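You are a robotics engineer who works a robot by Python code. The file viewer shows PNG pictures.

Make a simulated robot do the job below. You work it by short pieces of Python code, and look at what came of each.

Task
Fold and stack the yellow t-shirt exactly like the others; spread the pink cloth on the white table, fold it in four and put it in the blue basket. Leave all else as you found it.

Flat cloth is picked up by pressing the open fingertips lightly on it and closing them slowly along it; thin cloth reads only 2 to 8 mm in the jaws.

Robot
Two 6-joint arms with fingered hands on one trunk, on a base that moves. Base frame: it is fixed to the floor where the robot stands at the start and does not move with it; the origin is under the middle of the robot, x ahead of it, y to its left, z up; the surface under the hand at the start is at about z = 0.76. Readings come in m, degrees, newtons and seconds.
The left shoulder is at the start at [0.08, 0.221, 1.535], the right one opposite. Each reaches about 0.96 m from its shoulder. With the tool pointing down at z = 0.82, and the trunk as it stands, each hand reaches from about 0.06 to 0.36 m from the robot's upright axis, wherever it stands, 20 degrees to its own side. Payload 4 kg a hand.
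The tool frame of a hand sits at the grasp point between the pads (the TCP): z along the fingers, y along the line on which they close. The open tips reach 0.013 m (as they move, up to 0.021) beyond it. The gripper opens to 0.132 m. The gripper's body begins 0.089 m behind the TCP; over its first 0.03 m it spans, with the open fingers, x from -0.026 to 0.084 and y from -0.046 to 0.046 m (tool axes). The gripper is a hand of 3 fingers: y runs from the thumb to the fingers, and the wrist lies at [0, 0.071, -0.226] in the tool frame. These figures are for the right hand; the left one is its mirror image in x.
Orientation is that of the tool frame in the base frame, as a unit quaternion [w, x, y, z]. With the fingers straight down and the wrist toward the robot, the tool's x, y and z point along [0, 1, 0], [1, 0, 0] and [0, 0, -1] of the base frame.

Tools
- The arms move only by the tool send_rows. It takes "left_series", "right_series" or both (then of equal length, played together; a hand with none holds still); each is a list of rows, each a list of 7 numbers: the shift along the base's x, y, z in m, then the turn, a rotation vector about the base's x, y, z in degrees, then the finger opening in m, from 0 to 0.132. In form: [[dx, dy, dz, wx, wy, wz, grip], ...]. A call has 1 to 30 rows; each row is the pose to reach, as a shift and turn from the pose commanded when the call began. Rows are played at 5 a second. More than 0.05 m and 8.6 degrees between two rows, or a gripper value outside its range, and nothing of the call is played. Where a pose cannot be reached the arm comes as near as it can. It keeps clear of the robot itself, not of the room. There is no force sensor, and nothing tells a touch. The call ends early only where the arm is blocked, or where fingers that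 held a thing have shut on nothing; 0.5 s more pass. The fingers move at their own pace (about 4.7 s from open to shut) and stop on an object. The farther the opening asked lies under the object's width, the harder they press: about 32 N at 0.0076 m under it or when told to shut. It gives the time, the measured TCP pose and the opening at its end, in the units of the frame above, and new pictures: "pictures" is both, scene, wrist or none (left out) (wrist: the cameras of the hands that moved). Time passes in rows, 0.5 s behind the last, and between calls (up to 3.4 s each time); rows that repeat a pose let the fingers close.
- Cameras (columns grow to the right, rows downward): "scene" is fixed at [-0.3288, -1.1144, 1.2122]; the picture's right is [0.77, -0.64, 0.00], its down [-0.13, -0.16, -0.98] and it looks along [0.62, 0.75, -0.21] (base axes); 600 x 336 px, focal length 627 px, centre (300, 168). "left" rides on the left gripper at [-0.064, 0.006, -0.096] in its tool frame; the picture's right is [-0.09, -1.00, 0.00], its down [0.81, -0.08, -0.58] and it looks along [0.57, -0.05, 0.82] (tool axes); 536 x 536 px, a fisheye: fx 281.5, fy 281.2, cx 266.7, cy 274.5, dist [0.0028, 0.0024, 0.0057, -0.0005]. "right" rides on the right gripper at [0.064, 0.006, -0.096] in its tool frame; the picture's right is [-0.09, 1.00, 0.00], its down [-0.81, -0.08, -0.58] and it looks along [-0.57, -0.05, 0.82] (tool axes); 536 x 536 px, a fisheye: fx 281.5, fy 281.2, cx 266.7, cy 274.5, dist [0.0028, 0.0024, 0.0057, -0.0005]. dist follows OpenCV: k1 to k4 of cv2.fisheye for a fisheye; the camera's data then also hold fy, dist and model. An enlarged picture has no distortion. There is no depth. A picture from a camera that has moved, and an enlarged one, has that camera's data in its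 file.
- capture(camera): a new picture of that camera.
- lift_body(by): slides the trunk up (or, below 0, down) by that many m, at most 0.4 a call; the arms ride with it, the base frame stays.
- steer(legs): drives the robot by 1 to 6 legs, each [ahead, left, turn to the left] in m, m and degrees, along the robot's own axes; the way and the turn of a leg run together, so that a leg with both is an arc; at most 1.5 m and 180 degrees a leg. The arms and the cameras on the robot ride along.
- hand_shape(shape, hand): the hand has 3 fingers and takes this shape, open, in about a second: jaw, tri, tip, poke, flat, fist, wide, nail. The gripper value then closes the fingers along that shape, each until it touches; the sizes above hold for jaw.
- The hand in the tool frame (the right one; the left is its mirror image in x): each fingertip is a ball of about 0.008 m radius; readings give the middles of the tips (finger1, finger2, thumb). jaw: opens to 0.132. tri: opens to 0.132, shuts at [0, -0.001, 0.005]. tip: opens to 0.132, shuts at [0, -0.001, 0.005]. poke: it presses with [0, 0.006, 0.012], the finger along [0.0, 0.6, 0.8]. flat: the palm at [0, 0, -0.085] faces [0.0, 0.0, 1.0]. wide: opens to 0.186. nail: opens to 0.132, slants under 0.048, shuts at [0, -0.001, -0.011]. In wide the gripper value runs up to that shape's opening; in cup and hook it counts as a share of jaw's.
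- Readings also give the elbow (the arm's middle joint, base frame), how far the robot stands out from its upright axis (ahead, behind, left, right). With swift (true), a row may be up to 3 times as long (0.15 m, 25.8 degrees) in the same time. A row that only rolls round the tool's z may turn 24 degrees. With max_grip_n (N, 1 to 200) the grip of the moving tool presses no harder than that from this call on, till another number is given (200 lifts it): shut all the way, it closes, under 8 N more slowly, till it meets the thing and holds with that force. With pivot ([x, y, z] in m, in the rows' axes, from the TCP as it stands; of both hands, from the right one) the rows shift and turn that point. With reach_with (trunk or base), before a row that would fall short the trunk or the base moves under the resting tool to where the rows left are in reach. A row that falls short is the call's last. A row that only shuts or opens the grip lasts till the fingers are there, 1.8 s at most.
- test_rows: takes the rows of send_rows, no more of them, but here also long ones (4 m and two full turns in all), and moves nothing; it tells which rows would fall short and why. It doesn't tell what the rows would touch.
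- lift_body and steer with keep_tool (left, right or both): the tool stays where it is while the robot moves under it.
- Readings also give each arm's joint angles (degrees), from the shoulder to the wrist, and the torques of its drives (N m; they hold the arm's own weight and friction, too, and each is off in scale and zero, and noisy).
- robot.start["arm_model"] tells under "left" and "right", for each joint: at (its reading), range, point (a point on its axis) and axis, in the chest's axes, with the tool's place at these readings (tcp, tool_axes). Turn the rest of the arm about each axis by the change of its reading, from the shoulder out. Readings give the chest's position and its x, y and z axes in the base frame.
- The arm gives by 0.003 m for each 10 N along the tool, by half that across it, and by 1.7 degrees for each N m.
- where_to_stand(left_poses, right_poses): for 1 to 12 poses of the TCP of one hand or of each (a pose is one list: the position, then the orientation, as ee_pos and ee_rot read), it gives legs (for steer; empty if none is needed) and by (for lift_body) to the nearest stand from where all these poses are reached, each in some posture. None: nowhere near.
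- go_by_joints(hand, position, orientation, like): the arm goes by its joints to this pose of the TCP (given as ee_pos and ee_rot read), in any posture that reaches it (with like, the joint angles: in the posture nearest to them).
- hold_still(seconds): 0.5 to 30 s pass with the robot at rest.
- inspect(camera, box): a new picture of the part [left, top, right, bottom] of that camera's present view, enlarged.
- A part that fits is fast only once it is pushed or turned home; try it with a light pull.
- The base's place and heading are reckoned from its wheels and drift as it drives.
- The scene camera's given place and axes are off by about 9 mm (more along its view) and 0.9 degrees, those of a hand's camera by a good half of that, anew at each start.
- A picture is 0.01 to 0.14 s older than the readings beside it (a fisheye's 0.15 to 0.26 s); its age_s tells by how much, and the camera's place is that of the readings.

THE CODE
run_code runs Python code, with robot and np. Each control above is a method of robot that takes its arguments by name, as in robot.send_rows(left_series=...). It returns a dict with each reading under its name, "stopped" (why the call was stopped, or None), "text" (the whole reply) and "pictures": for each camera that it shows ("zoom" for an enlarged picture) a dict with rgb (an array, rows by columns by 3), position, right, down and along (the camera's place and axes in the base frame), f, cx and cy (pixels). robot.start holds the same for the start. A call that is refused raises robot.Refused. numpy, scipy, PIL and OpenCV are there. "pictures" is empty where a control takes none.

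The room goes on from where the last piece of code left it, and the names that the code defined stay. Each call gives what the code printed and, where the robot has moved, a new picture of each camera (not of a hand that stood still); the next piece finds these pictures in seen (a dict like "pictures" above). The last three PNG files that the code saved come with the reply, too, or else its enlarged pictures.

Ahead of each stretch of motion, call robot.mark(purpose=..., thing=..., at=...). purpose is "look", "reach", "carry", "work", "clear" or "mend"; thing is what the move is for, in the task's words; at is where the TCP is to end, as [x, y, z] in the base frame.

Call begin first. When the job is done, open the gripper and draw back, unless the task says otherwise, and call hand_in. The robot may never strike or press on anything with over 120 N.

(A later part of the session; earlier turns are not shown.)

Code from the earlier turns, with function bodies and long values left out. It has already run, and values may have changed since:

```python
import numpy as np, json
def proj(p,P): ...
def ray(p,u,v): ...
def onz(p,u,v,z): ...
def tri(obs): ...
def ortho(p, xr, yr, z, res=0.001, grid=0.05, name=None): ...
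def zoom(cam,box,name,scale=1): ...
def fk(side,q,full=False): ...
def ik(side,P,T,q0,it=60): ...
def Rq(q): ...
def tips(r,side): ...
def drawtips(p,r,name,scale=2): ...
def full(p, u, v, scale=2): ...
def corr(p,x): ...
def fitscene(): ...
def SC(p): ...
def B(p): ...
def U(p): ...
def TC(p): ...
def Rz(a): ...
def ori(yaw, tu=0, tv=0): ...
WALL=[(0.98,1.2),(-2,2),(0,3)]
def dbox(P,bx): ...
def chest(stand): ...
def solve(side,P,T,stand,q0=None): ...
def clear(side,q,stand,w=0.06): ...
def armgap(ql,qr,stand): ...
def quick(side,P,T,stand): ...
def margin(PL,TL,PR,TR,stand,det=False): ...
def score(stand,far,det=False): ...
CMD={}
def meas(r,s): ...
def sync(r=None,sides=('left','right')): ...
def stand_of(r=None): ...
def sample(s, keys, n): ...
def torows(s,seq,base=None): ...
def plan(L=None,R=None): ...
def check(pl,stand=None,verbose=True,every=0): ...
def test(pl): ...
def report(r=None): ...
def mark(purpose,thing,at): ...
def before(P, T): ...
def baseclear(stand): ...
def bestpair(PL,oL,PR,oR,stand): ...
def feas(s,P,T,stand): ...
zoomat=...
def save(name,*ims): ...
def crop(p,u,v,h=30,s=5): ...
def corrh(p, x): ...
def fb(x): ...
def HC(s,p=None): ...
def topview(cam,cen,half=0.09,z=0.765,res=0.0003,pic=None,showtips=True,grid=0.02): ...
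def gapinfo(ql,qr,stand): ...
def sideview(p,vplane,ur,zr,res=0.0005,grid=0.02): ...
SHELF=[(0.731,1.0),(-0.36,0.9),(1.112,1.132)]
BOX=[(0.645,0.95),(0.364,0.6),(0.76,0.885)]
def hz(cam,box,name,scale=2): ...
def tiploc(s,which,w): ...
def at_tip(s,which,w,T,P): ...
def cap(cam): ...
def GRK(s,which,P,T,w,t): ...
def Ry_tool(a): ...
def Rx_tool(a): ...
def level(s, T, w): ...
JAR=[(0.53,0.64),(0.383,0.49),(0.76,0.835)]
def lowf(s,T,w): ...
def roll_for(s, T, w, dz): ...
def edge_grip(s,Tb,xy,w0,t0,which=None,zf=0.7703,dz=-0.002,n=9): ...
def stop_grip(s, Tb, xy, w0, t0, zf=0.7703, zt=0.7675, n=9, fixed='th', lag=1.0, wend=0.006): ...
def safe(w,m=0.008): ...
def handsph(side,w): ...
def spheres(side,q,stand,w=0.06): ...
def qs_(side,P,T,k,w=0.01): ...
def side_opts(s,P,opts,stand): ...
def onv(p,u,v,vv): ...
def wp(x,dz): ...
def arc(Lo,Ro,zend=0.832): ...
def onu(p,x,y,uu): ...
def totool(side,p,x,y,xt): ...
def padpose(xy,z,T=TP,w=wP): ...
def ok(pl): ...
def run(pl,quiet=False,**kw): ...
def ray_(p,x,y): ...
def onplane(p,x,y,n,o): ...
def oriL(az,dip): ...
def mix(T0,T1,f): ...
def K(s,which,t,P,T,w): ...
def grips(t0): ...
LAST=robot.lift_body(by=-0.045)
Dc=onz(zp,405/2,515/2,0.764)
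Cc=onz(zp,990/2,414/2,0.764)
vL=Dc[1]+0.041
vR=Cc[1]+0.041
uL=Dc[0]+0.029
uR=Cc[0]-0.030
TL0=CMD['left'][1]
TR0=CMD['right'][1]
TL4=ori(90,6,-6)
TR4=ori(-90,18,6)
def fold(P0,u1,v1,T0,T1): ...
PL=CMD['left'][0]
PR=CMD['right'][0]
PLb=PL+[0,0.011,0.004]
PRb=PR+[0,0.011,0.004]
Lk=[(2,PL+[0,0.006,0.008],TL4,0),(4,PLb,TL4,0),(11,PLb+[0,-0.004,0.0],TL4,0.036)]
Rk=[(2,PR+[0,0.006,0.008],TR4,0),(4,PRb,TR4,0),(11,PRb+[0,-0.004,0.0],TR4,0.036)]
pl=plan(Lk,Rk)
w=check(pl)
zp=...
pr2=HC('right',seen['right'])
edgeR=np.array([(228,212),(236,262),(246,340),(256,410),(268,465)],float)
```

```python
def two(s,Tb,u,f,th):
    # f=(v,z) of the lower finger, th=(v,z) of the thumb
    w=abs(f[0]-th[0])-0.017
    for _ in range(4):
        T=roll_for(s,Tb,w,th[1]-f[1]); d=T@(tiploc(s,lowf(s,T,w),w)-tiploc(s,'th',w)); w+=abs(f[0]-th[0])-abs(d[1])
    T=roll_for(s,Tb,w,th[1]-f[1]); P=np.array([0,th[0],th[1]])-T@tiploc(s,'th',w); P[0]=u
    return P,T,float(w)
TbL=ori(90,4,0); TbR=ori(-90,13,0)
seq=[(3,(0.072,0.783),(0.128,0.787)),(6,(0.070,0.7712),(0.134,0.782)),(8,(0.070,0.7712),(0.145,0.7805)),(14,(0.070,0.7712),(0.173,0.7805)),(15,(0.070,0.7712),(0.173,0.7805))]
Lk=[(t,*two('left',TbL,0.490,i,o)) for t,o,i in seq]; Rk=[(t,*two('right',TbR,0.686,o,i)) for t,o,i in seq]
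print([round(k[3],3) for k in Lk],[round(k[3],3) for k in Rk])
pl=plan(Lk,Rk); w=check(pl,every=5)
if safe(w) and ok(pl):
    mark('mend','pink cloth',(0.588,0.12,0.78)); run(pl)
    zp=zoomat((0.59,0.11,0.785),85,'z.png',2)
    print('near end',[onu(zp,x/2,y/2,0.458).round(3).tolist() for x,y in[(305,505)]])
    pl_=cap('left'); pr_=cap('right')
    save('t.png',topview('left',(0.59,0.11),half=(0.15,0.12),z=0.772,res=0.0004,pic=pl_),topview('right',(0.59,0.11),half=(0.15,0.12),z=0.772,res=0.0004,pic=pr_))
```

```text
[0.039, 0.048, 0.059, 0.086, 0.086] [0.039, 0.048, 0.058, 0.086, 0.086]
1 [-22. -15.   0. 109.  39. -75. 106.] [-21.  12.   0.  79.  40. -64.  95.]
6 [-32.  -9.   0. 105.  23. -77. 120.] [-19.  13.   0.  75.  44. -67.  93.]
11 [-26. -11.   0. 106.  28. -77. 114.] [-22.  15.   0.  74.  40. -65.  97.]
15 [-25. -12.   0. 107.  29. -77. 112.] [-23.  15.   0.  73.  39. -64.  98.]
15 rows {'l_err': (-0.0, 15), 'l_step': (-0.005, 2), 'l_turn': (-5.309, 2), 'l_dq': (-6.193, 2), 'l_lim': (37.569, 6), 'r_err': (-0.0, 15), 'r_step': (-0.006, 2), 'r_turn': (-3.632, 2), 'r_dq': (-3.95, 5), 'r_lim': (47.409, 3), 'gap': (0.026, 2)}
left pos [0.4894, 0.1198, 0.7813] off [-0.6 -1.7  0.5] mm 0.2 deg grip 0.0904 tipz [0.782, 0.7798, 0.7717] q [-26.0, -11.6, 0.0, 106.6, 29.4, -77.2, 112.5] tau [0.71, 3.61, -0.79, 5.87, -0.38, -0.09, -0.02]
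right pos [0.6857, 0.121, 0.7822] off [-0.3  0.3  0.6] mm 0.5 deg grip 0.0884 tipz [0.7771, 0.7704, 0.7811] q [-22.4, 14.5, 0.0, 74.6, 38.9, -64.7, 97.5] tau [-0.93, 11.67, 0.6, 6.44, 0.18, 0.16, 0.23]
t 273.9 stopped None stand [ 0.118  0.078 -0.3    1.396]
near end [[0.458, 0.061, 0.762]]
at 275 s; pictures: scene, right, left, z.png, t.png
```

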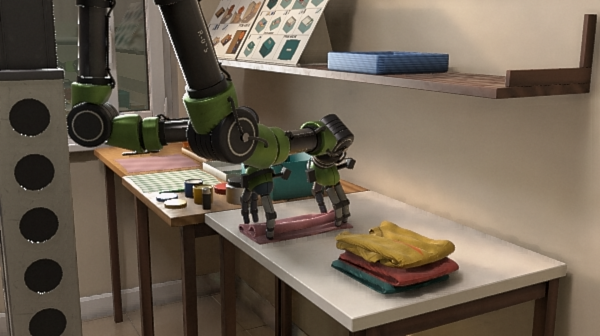

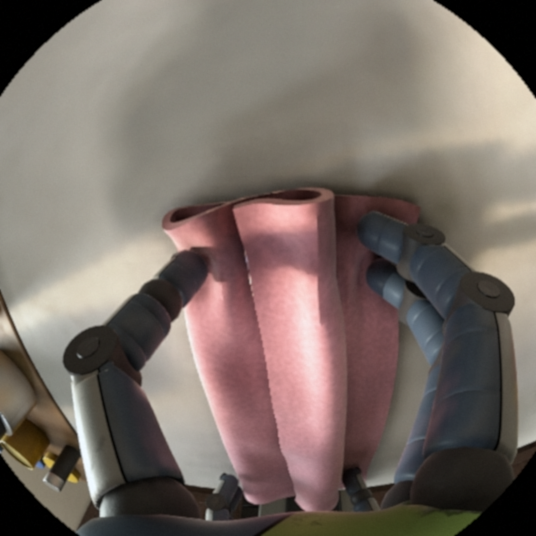

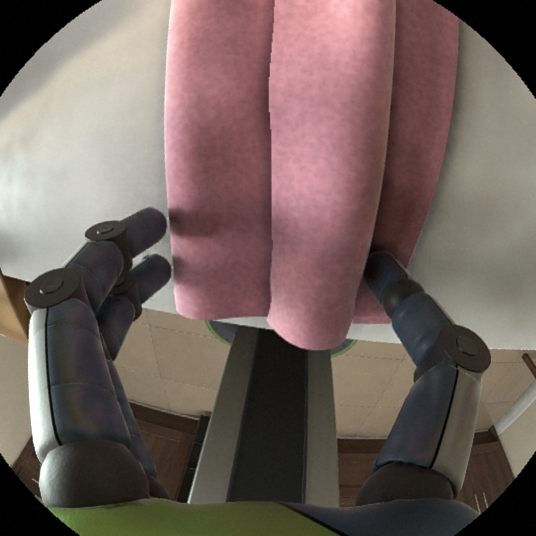

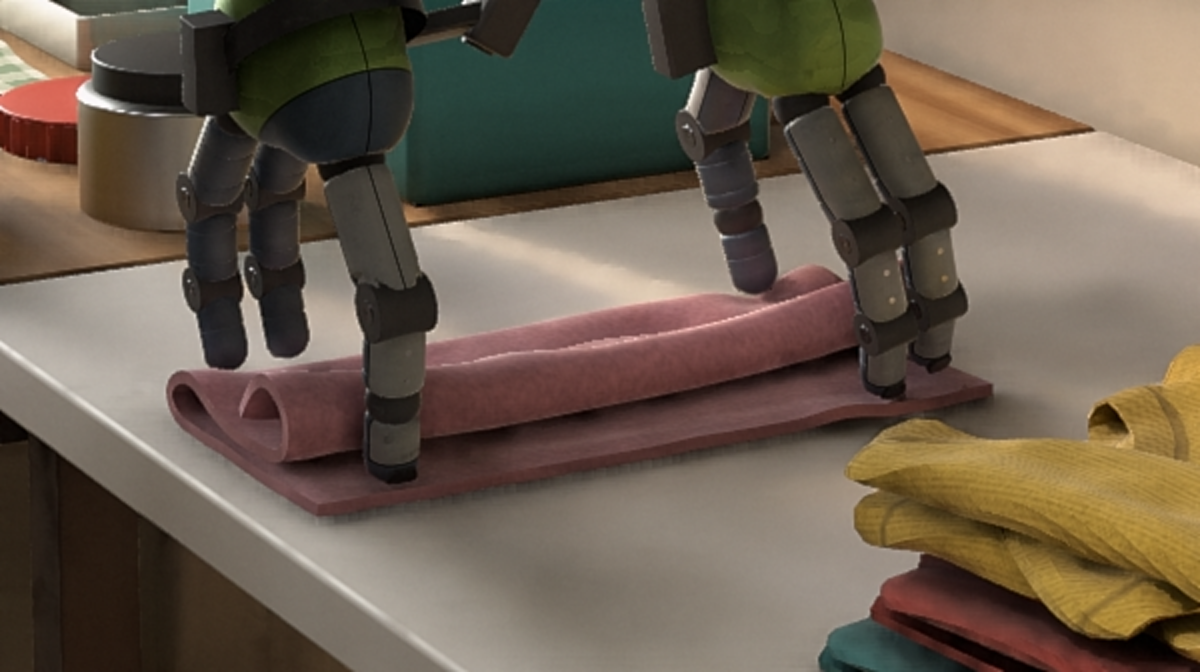

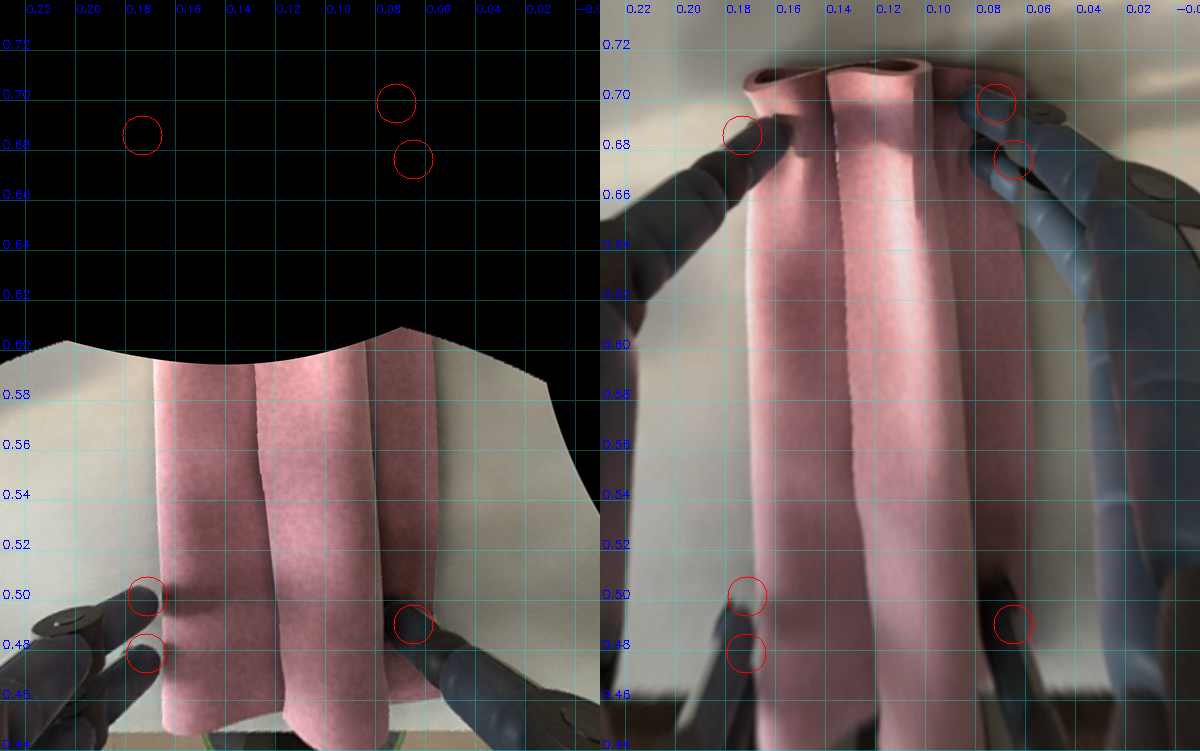

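```python
seqL=[(2,(0.064,0.782),(0.172,0.792)),(8,(0.066,0.785),(0.134,0.790)),(10,(0.066,0.783),(0.131,0.7795)),(18,(0.086,0.784),(0.108,0.7815))]
seqR=[(2,(0.066,0.781),(0.173,0.792)),(8,(0.084,0.782),(0.148,0.790)),(10,(0.084,0.779),(0.146,0.7795)),(18,(0.100,0.7795),(0.122,0.782))]
Lk=[(t,*two('left',TbL,0.487,i,o)) for t,o,i in seqL]; Rk=[(t,*two('right',TbR,0.688,o,i)) for t,o,i in seqR]
for k in (Lk,Rk):
    t,P,T,g=k[-1]; k[-1]=(t,P,T,0.002); k.append((t+1,P,T,0.0)); k.append((t+3,P,T,0.0)); k.append((t+6,P+[0,0.008,0.022],T,0.0))
print([round(k[3],3) for k in Lk],[round(k[3],3) for k in Rk])
pl=plan(Lk,Rk); w=check(pl,every=5)
if safe(w) and ok(pl):
    mark('mend','pink cloth',(0.588,0.11,0.81)); run(pl)
    zp=zoomat((0.59,0.11,0.785),85,'z.png',2)
```

```text
[0.092, 0.051, 0.048, 0.002, 0.0, 0.0, 0.0] [0.09, 0.047, 0.045, 0.002, 0.0, 0.0, 0.0]
1 [-26. -12.   0. 108.  29. -78. 113.] [-22.  15.   0.  74.  40. -65.  98.]
6 [-28. -11.   0. 108.  28. -78. 116.] [-22.  15.   0.  75.  40. -66.  98.]
11 [-24. -13.   0. 107.  37. -75. 109.] [-25.  16.   0.  74.  31. -66. 103.]
16 [-24. -13.   0. 107.  37. -75. 109.] [-24.  16.   0.  74.  31. -66. 103.]
21 [-24. -13.   0. 107.  37. -75. 109.] [-24.  16.   0.  74.  31. -66. 103.]
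24 [-23. -13.   0. 111.  37. -78. 110.] [-25.  16.   0.  78.  30. -69. 106.]
24 rows {'l_err': (-0.0, 24), 'l_step': (-0.011, 23), 'l_turn': (-3.644, 9), 'l_dq': (-4.383, 10), 'l_lim': (35.869, 24), 'r_err': (-0.0, 24), 'r_step': (-0.011, 23), 'r_turn': (-3.492, 10), 'r_dq': (-4.292, 9), 'r_lim': (46.286, 24), 'gap': (0.029, 1)}
left pos [0.4866, 0.1045, 0.8091] off [-0.4 -1.1 -0.5] mm 0.5 deg grip 0.0119 tipz [0.8067, 0.8048, 0.8097] q [-23.4, -13.0, 0.0, 111.1, 37.3, -78.1, 110.3] tau [-0.41, 4.87, -0.76, 7.25, 0.23, 0.16, 0.04]
right pos [0.6878, 0.1192, 0.808] off [-0.2  0.5 -0.5] mm 0.2 deg grip 0.0145 tipz [0.8092, 0.8031, 0.8086] q [-24.8, 15.6, 0.0, 78.7, 30.2, -68.9, 105.7] tau [-0.72, 13.23, 0.54, 7.79, 0.21, 0.68, 0.06]
t 280.4 stopped None stand [ 0.118  0.078 -0.3    1.395]
at 280 s; pictures: scene, right, left, z.png
```

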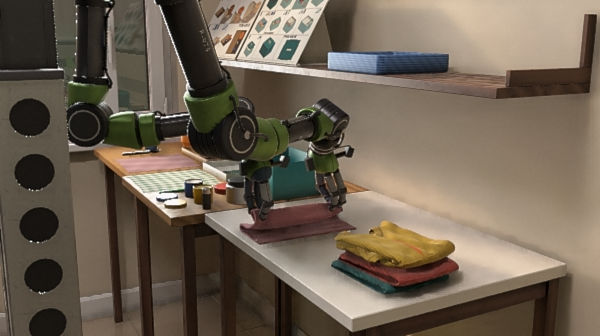

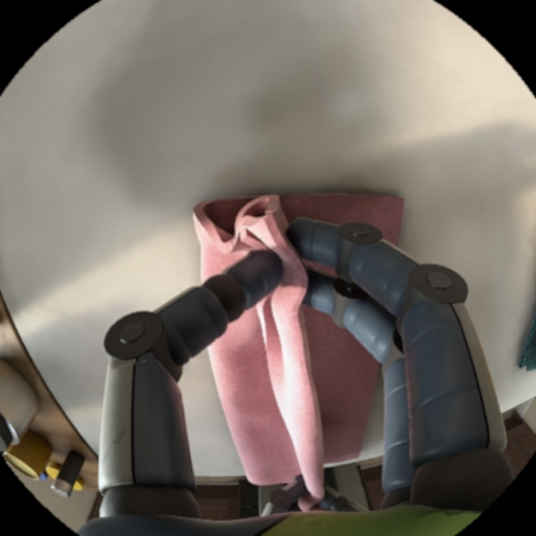

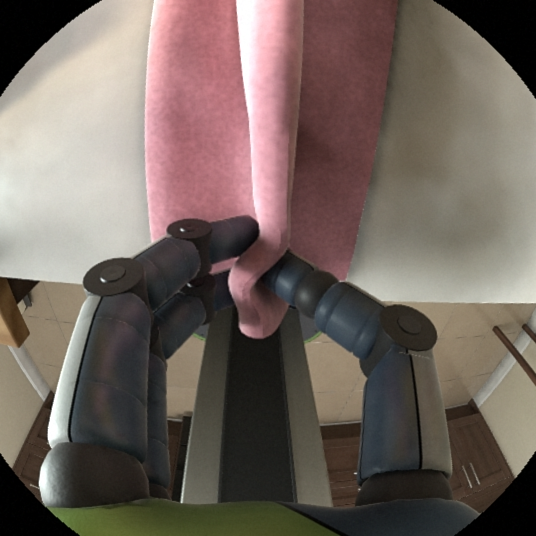

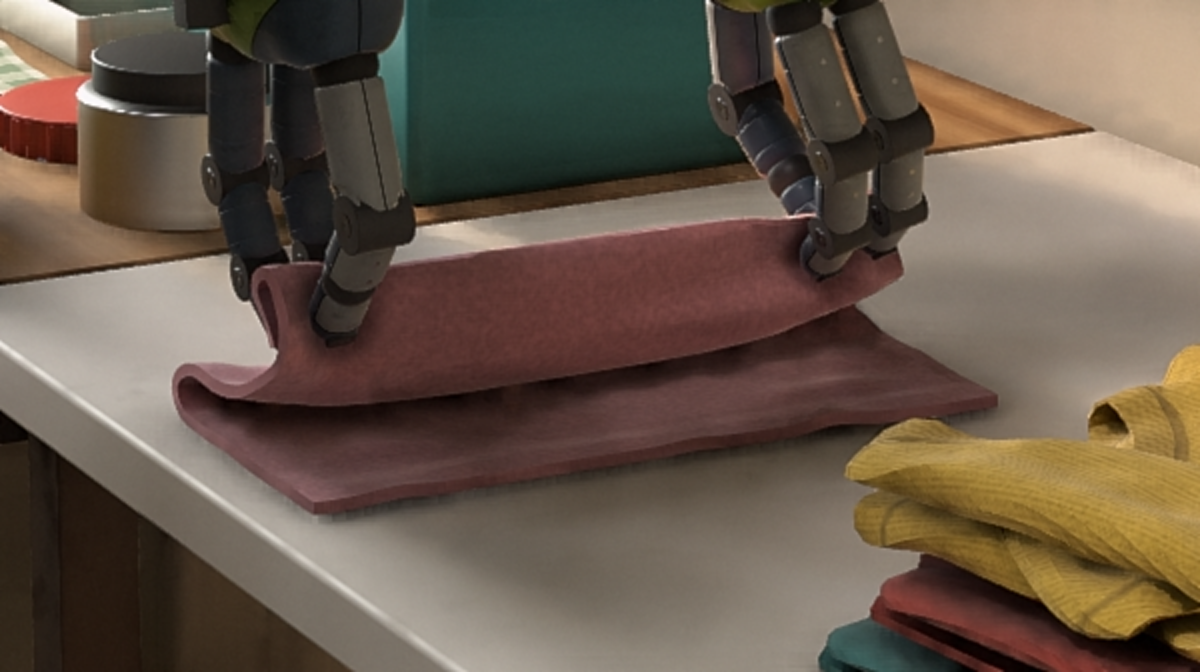

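```python
print(SHELF,BOX)
STACK=type(BOX)([(0.53,0.725),(-0.335,-0.098),(0.76,0.84)]) if np.shape(BOX)==(3,2) else type(BOX)([(0.53,-0.335,0.76),(0.725,-0.098,0.84)]) if not isinstance(BOX,np.ndarray) else None
if isinstance(BOX,np.ndarray): STACK=np.array([(0.53,0.725),(-0.335,-0.098),(0.76,0.84)]) if BOX.shape==(3,2) else np.array([(0.53,-0.335,0.76),(0.725,-0.098,0.84)])
print(STACK)
def clear(side,q,stand,w=0.06):
    c,r=spheres(side,q,stand,w); return {n:round(float((dbox(c,b)-r).min()),3) for n,b in dict(shelf=SHELF,box=BOX,jar=JAR,wall=WALL,stack=STACK).items()}
st=stand_of(); qR=np.array(LAST['right_joint angles'],float); qL=np.array(LAST['left_joint angles'],float)
for v in (0.12,0.16):
  for ln in (40,50,58):
    q,e=solve('right',np.array([0.688,v,0.789]),ori(-90,13,ln),st,qR); ql,el=solve('left',np.array([0.487,v,0.789]),ori(90,4,ln-5),st,qL)
    print(v,ln,round(e,3),q.round(0),clear('right',q,st,0.02)['stack'],'| L',round(el,3),ql.round(0),round(armgap(ql,q,st),3))
```

```text
[(0.731, 1.0), (-0.36, 0.9), (1.112, 1.132)] [(0.645, 0.95), (0.364, 0.6), (0.76, 0.885)]
[(0.53, 0.725), (-0.335, -0.098), (0.76, 0.84)]
0.12 40 0.0 [ -9.  16.   0.  58.  85. -73.  63.] 0.031 | L 0.0 [-42.  -2.   0.  97.   1. -89. 131.] 0.036
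0.12 50 0.0 [ -6.  20.   0.  45.  96. -80.  53.] -0.008 | L 0.0 [-46.   2.   0.  90.  -6. -93. 135.] 0.028
0.12 58 0.0 [ -5.  28.   0.  24. 102. -88.  41.] -0.039 | L 0.0 [-49.   6.   0.  83. -11. -96. 137.] 0.009
0.16 40 0.0 [-14.  17.   0.  56.  87. -69.  63.] 0.05 | L 0.0 [-37.  -6.   0. 101.   2. -90. 126.] 0.036
0.16 50 0.0 [-11.  21.   0.  42.  98. -76.  51.] 0.011 | L 0.0 [-42.  -2.   0.  95.  -6. -93. 131.] 0.038
0.16 58 0.0 [-10.  31.   0.  18. 106. -85.  37.] -0.012 | L 0.0 [-45.   1.   0.  88. -12. -96. 133.] 0.024
at 280 s; pictures: none, as the robot has not moved
```

```python
TL0=CMD['left'][1]; TR0=CMD['right'][1]; TL5=ori(90,4,5); TR5=ori(-90,14,10)
Lk=[(4,(0.487,0.145,0.845),mix(TL0,TL5,0.35),0),(8,(0.487,0.205,0.850),mix(TL0,TL5,0.75),0),(12,(0.487,0.250,0.832),TL5,0)]
Rk=[(4,(0.688,0.152,0.845),mix(TR0,TR5,0.35),0),(8,(0.688,0.208,0.850),mix(TR0,TR5,0.75),0),(12,(0.688,0.250,0.832),TR5,0)]
pl=plan(Lk,Rk); w=check(pl)
if safe(w) and ok(pl):
    mark('mend','pink cloth',(0.588,0.25,0.832)); run(pl)
    zp=zoomat((0.59,0.15,0.795),85,'z.png',2)
```

```text
12 rows {'l_err': (-0.0, 12), 'l_step': (-0.018, 3), 'l_turn': (-0.771, 3), 'l_dq': (-3.045, 3), 'l_lim': (17.611, 12), 'l_stack': (0.168, 1), 'r_err': (-0.0, 12), 'r_step': (-0.016, 3), 'r_turn': (-1.504, 3), 'r_dq': (-2.73, 10), 'r_lim': (44.605, 3), 'r_shelf': (0.064, 4), 'r_box': (0.074, 12), 'r_stack': (0.167, 1), 'gap': (0.03, 3)}
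left pos [0.4862, 0.2493, 0.8318] off [-0.8 -0.7 -0.2] mm 0.3 deg grip 0.0119 tipz [0.8306, 0.8288, 0.832] q [-0.1, -16.5, 0.0, 119.2, 35.4, -97.2, 94.8] tau [-0.11, 3.44, -1.01, 7.22, 0.2, 0.0, 0.04]
right pos [0.6876, 0.2501, 0.8311] off [-0.4  0.1 -0.9] mm 0.1 deg grip 0.0139 tipz [0.83, 0.8238, 0.8317] q [-32.9, 22.0, 0.0, 69.9, 40.7, -57.2, 105.8] tau [-0.13, 15.4, 0.53, 8.05, 0.42, 0.69, 0.02]
t 283.9 stopped None stand [ 0.118  0.078 -0.3    1.395]
at 284 s; pictures: scene, right, left, z.png
```

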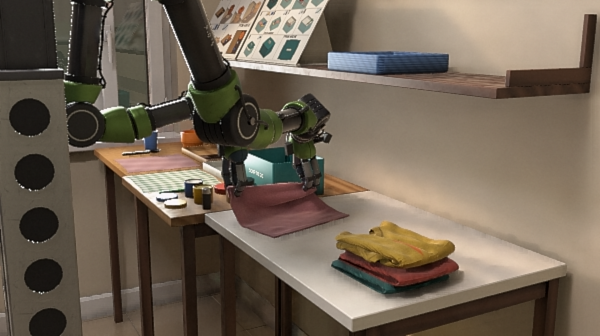

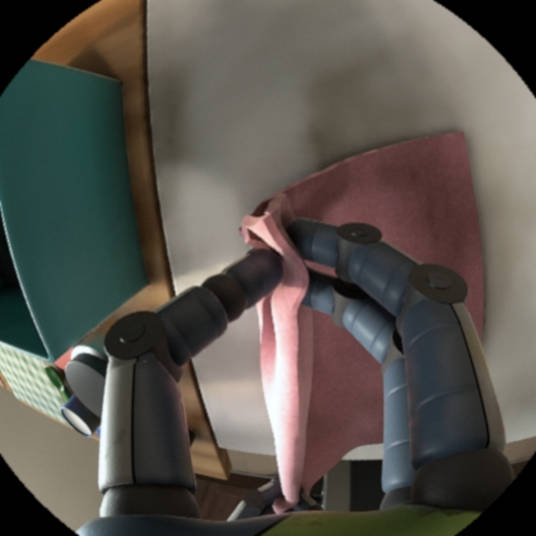

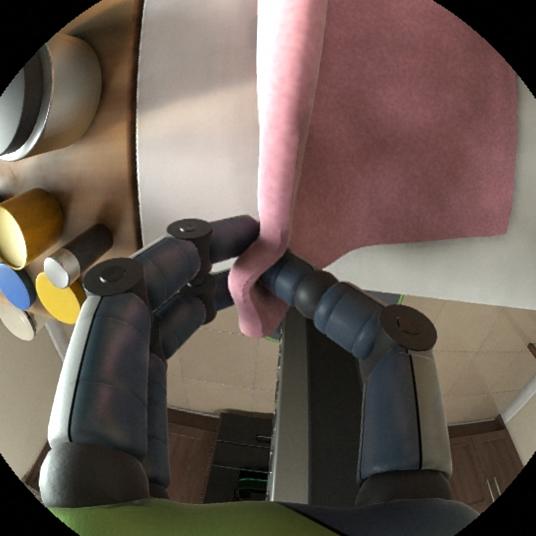

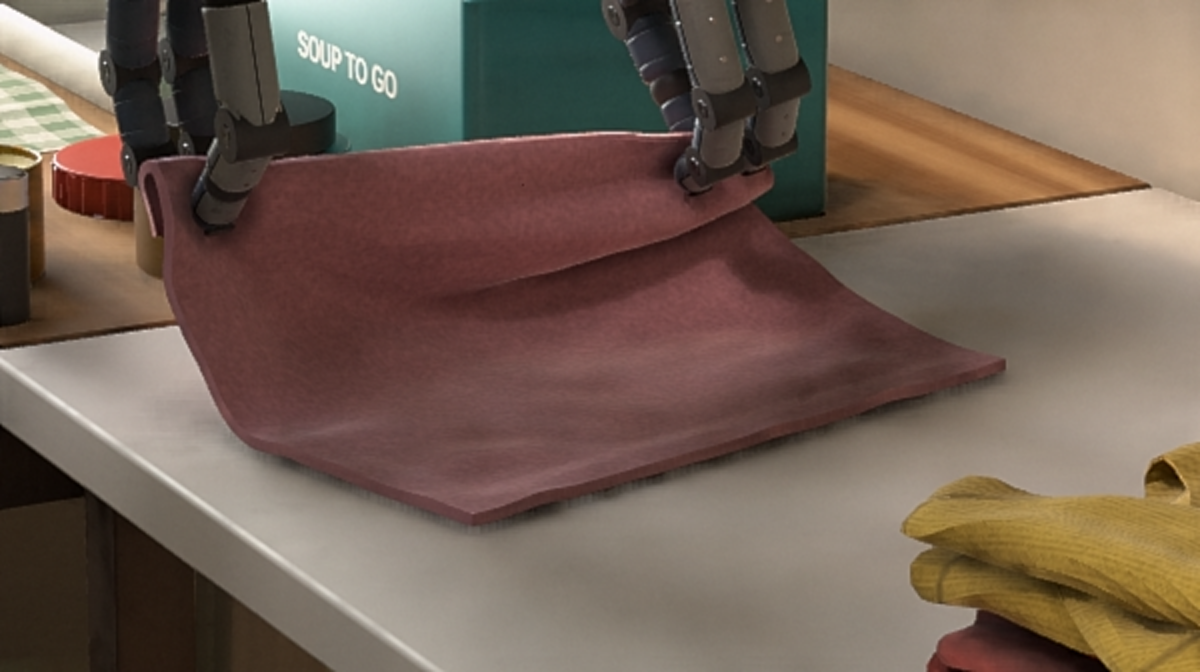

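```python
Dc=onz(zp,474/2,514/2,0.764); Cc=onz(zp,1004/2,359/2,0.764); print(Dc.round(3),Cc.round(3))
pr2=HC('right',seen['right']); pl2=HC('left',seen['left'])
print(onz(pr2,463,131,0.764).round(3),onz(pl2,507,234,0.764).round(3))
for s,c in(('left',Dc),('right',Cc)): print(s,np.linalg.norm(CMD[s][0]-c).round(3))
b=hz('right',[215,170,345,300],'b.png',scale=2)
zq=zoomat((0.69,0.22,0.81),45,'z.png',2)
```

```text
[0.508 0.081 0.764] [0.759 0.15  0.764]
[0.754 0.142 0.764] [0.504 0.073 0.764]
left 0.183
right 0.14
at 284 s; pictures: b.png, z.png
```

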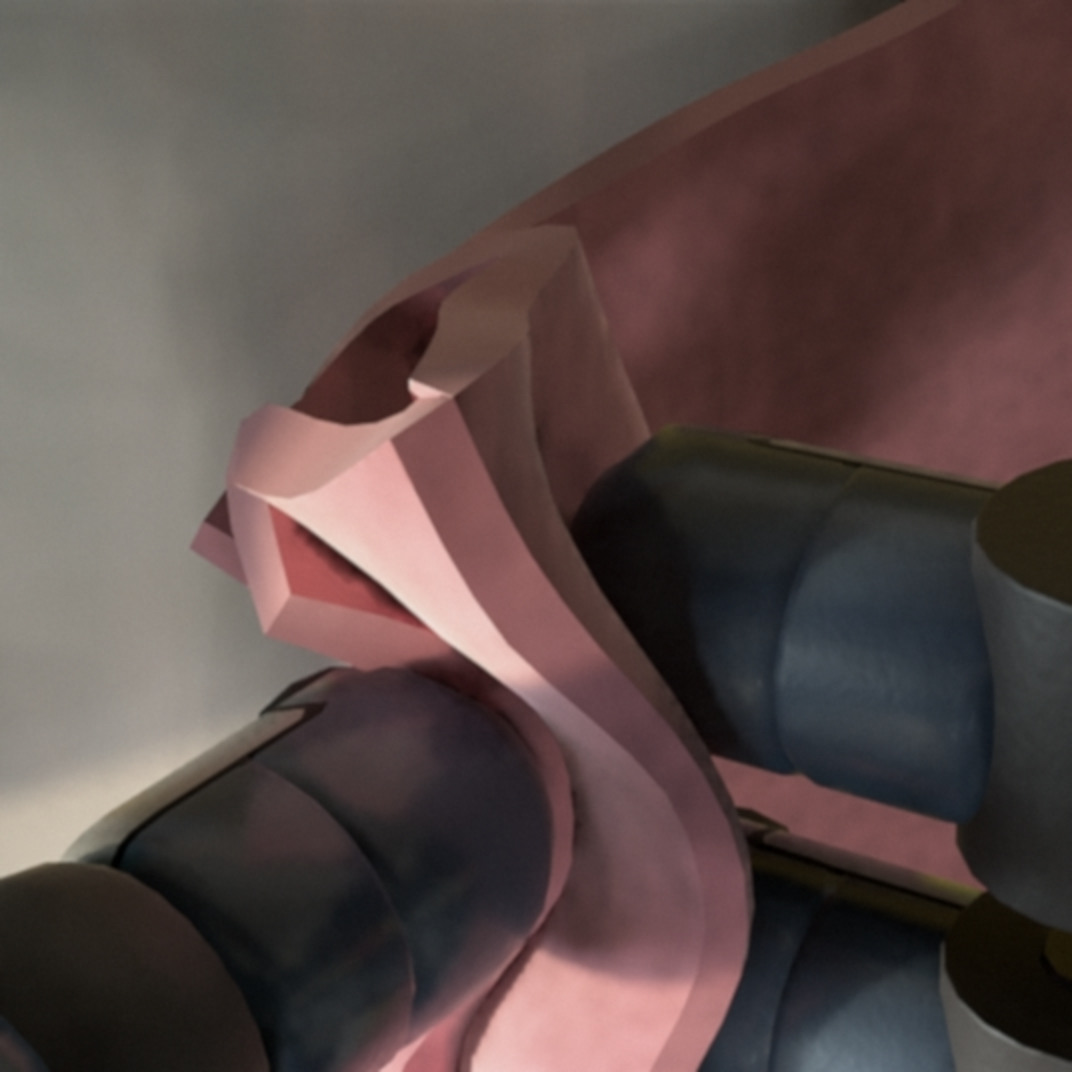

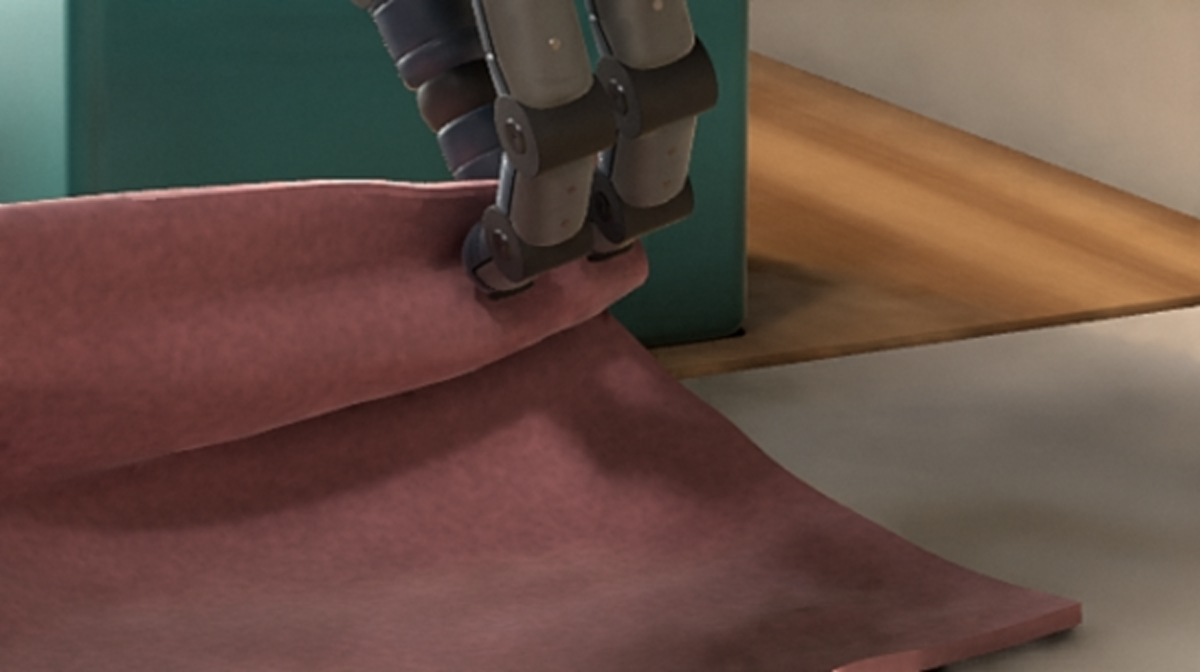

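```python
TLa=ori(90,7,-8); TRa=ori(-90,22,6)
Lk=[(5,(0.487,0.19,0.90),mix(TL5,TLa,0.4),0),(10,(0.488,0.10,0.975),mix(TL5,TLa,0.8),0),(15,(0.488,0.008,0.992),TLa,0)]
Rk=[(5,(0.686,0.19,0.882),mix(TR5,TRa,0.4),0),(10,(0.683,0.10,0.928),mix(TR5,TRa,0.8),0),(15,(0.682,0.008,0.939),TRa,0)]
pl=plan(Lk,Rk); w=check(pl,every=5)
if safe(w) and ok(pl):
    mark('mend','pink cloth',(0.585,0.008,0.965)); run(pl)
    zp=zoomat((0.59,0.02,0.88),120,'z.png',2)
```

```text
1 [  0. -17.   0. 120.  36. -98.  95.] [-33.  22.   0.  70.  40. -58. 106.]
6 [-10. -14.   0. 130.  40. -99. 111.] [-28.  15.   0.  90.  37. -69. 109.]
11 [-25.  -6.   0. 133.  38. -96. 128.] [-18.   9.   0. 104.  39. -80. 104.]
15 [-35.  -1.   0. 129.  34. -91. 135.] [ -9.   7.   0. 109.  42. -86.  99.]
15 rows {'l_err': (-0.0, 15), 'l_step': (-0.026, 8), 'l_turn': (-1.408, 4), 'l_dq': (-4.008, 8), 'l_lim': (12.945, 10), 'l_stack': (0.173, 15), 'r_err': (-0.0, 15), 'r_step': (-0.024, 12), 'r_turn': (-0.942, 4), 'r_dq': (-4.538, 4), 'r_lim': (28.701, 15), 'r_shelf': (0.039, 15), 'r_box': (0.078, 1), 'r_stack': (0.116, 15), 'gap': (0.026, 4)}
left pos [0.4875, 0.0066, 0.9915] off [-0.5 -1.4 -0.5] mm 0.1 deg grip 0.0116 tipz [0.9886, 0.9847, 0.9935] q [-36.4, -0.6, 0.0, 129.3, 33.0, -90.8, 135.8] tau [-0.43, 8.32, -0.87, 6.87, 0.54, 0.49, 0.12]
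right pos [0.681, 0.0065, 0.9387] off [-1.  -1.5 -0.3] mm 0.3 deg grip 0.0139 tipz [0.94, 0.9306, 0.939] q [-7.7, 6.3, 0.0, 109.3, 42.7, -86.9, 98.3] tau [0.0, 10.63, 0.57, 7.35, 0.2, 0.89, -0.11]
t 287.3 stopped None stand [ 0.118  0.078 -0.3    1.395]
at 288 s; pictures: scene, right, left, z.png
```

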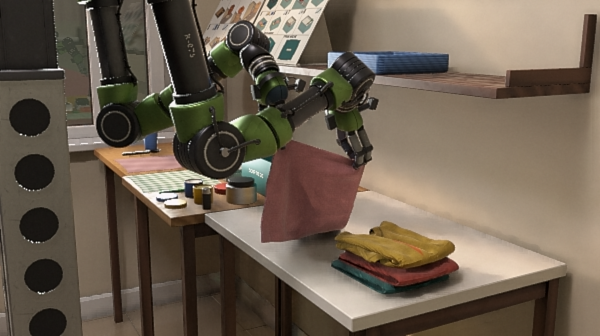

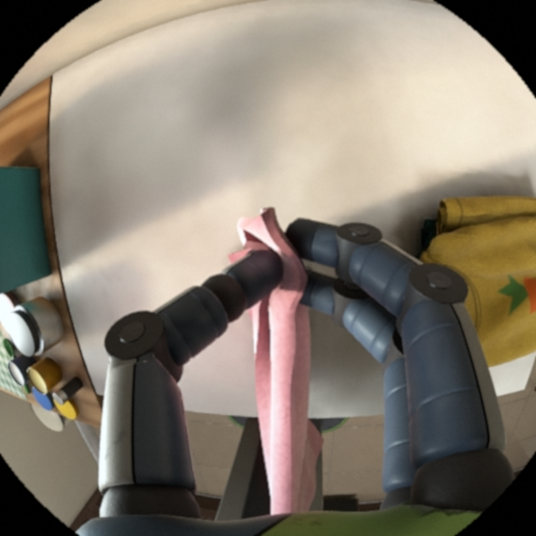

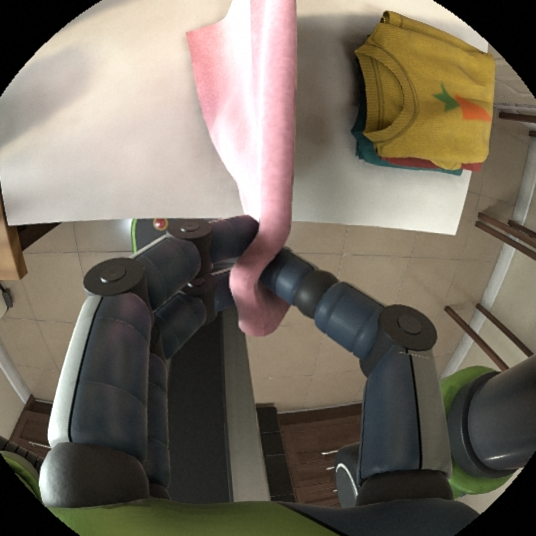

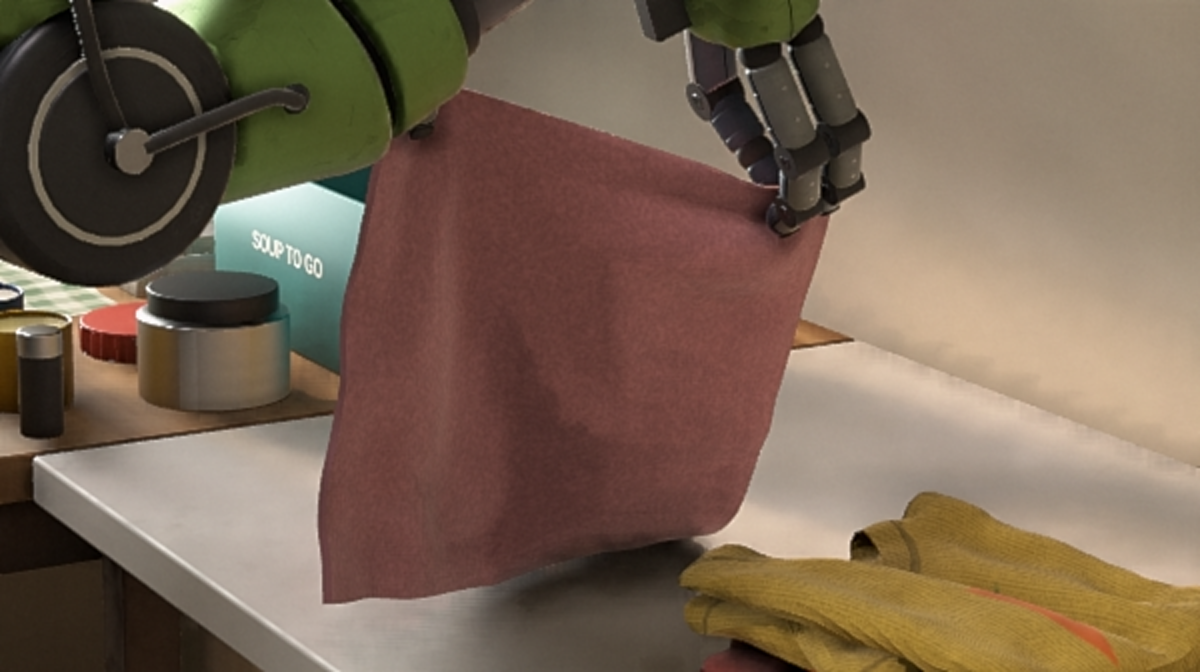

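```python
Lk=[(4,(0.487,0.03,0.997),TLa,0),(9,(0.487,0.085,0.990),TLa,0)]
Rk=[(4,(0.684,0.03,0.992),ori(-90,27,6),0),(9,(0.685,0.085,0.990),ori(-90,27,6),0)]
pl=plan(Lk,Rk); w=check(pl,every=5)
if safe(w) and ok(pl):
    mark('mend','pink cloth',(0.586,0.085,0.99)); run(pl)
    zp=zoomat((0.59,0.085,0.88),120,'z.png',2)
```

```text
1 [-35.  -1.   0. 130.  34. -91. 135.] [ -9.   7.   0. 110.  42. -86.  99.]
6 [-28.  -5.   0. 134.  38. -95. 131.] [-15.   8.   0. 114.  37. -85. 105.]
9 [-23.  -7.   0. 135.  41. -97. 128.] [-20.  10.   0. 112.  35. -82. 107.]
9 rows {'l_err': (-0.0, 9), 'l_step': (-0.015, 7), 'l_turn': (-0.0, 4), 'l_dq': (-2.518, 7), 'l_lim': (11.738, 9), 'l_stack': (0.175, 1), 'r_err': (-0.0, 9), 'r_step': (-0.02, 3), 'r_turn': (-1.718, 2), 'r_dq': (-2.478, 2), 'r_lim': (28.117, 3), 'r_shelf': (0.01, 5), 'r_stack': (0.123, 1), 'gap': (0.014, 4)}
left pos [0.4866, 0.0843, 0.9896] off [-0.4 -0.7 -0.4] mm 0.2 deg grip 0.0116 tipz [0.9867, 0.9827, 0.9916] q [-23.8, -6.8, 0.0, 135.3, 40.4, -96.6, 127.8] tau [-0.61, 5.86, -0.78, 6.5, 0.11, 0.63, 0.03]
right pos [0.6847, 0.0845, 0.9901] off [-0.3 -0.5  0.1] mm 0.5 deg grip 0.0139 tipz [0.9927, 0.981, 0.9904] q [-18.9, 9.2, 0.0, 113.2, 35.3, -82.2, 106.6] tau [-0.83, 10.59, 0.68, 7.41, 0.27, 0.71, 0.06]
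t 292.1 stopped None stand [ 0.118  0.078 -0.3    1.395]
at 292 s; pictures: scene, right, left, z.png
```

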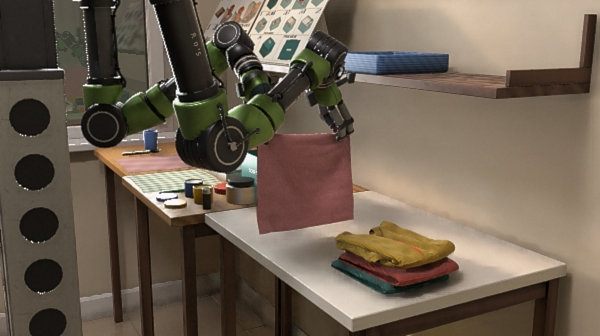

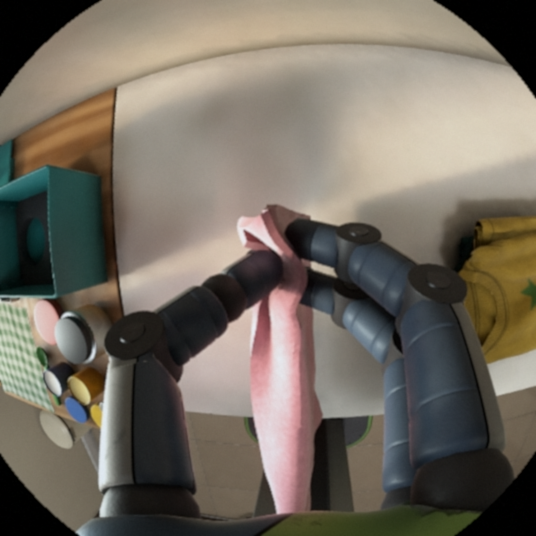

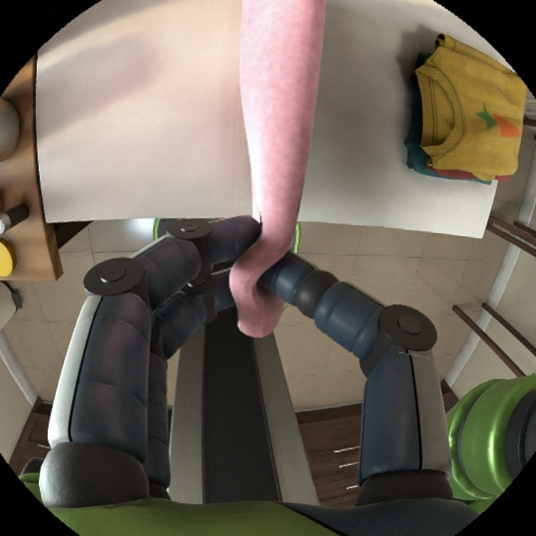

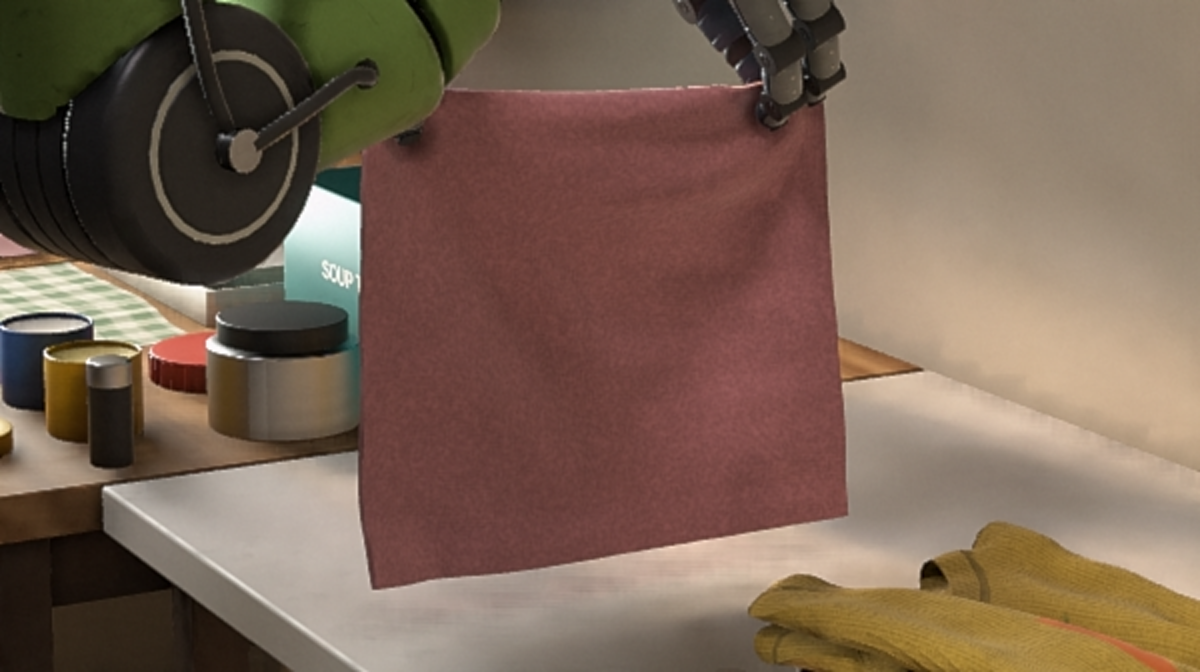

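```python
for v in (0.065,0.085): print(v,onv(zp,373/2,588/2,v).round(3),onv(zp,848/2,514/2,v).round(3),onv(zp,600/2,555/2,v).round(3),'crest',onv(zp,600/2,90/2,v).round(3))
path=[(3,0.094,0.968,0.1),(6,0.125,0.943,0.3),(9,0.172,0.902,0.6),(13,0.228,0.85,1.0)]
TL6=ori(90,4,8); TR6=ori(-90,16,14); TRb=ori(-90,27,6)
Lk=[(t,(0.487,v,z),mix(TLa,TL6,f),0) for t,v,z,f in path]; Rk=[(t,(0.685+0.002*f,v,z),mix(TRb,TR6,f),0) for t,v,z,f in path]
pl=plan(Lk,Rk); w=check(pl,every=4)
if safe(w) and ok(pl):
    mark('work','pink cloth',(0.587,0.228,0.85)); run(pl)
    zp=zoomat((0.59,0.15,0.795),85,'z.png',2)
```

```text
0.065 [0.463 0.065 0.782] [0.719 0.065 0.78 ] [0.58  0.065 0.78 ] crest [0.579 0.065 1.001]
0.085 [0.472 0.085 0.775] [0.732 0.085 0.773] [0.591 0.085 0.773] crest [0.59  0.085 0.997]
1 [-23.  -7.   0. 135.  41. -97. 127.] [-20.  10.   0. 112.  35. -81. 107.]
5 [-20. -10.   0. 132.  39. -96. 122.] [-22.  10.   0. 106.  36. -76. 106.]
9 [-13. -14.   0. 128.  37. -98. 112.] [-27.  13.   0.  93.  39. -68. 106.]
13 [ -6. -16.   0. 122.  32. -97. 102.] [-30.  18.   0.  77.  45. -59. 103.]
13 rows {'l_err': (-0.0, 13), 'l_step': (-0.025, 11), 'l_turn': (-2.136, 11), 'l_dq': (-3.241, 11), 'l_lim': (12.091, 1), 'l_stack': (0.214, 3), 'r_err': (-0.0, 13), 'r_step': (-0.025, 11), 'r_turn': (-1.775, 11), 'r_dq': (-5.222, 11), 'r_lim': (33.526, 1), 'r_shelf': (0.01, 1), 'r_stack': (0.19, 13), 'gap': (0.014, 1)}
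left pos [0.4864, 0.228, 0.8492] off [-0.6  0.  -0.8] mm 0.4 deg grip 0.0112 tipz [0.8473, 0.8453, 0.8497] q [-7.3, -15.9, 0.0, 121.9, 31.3, -96.6, 102.0] tau [-0.36, 4.3, -0.75, 7.06, 0.02, 0.09, 0.06]
right pos [0.6864, 0.2279, 0.8498] off [-0.6 -0.1 -0.2] mm 0.3 deg grip 0.0135 tipz [0.8481, 0.8416, 0.8509] q [-30.0, 17.6, 0.0, 77.9, 44.5, -59.2, 102.9] tau [-0.85, 14.76, 0.62, 7.51, 0.43, 0.51, 0.11]
t 298.2 stopped None stand [ 0.118  0.078 -0.3    1.395]
at 298 s; pictures: scene, right, left, z.png
```

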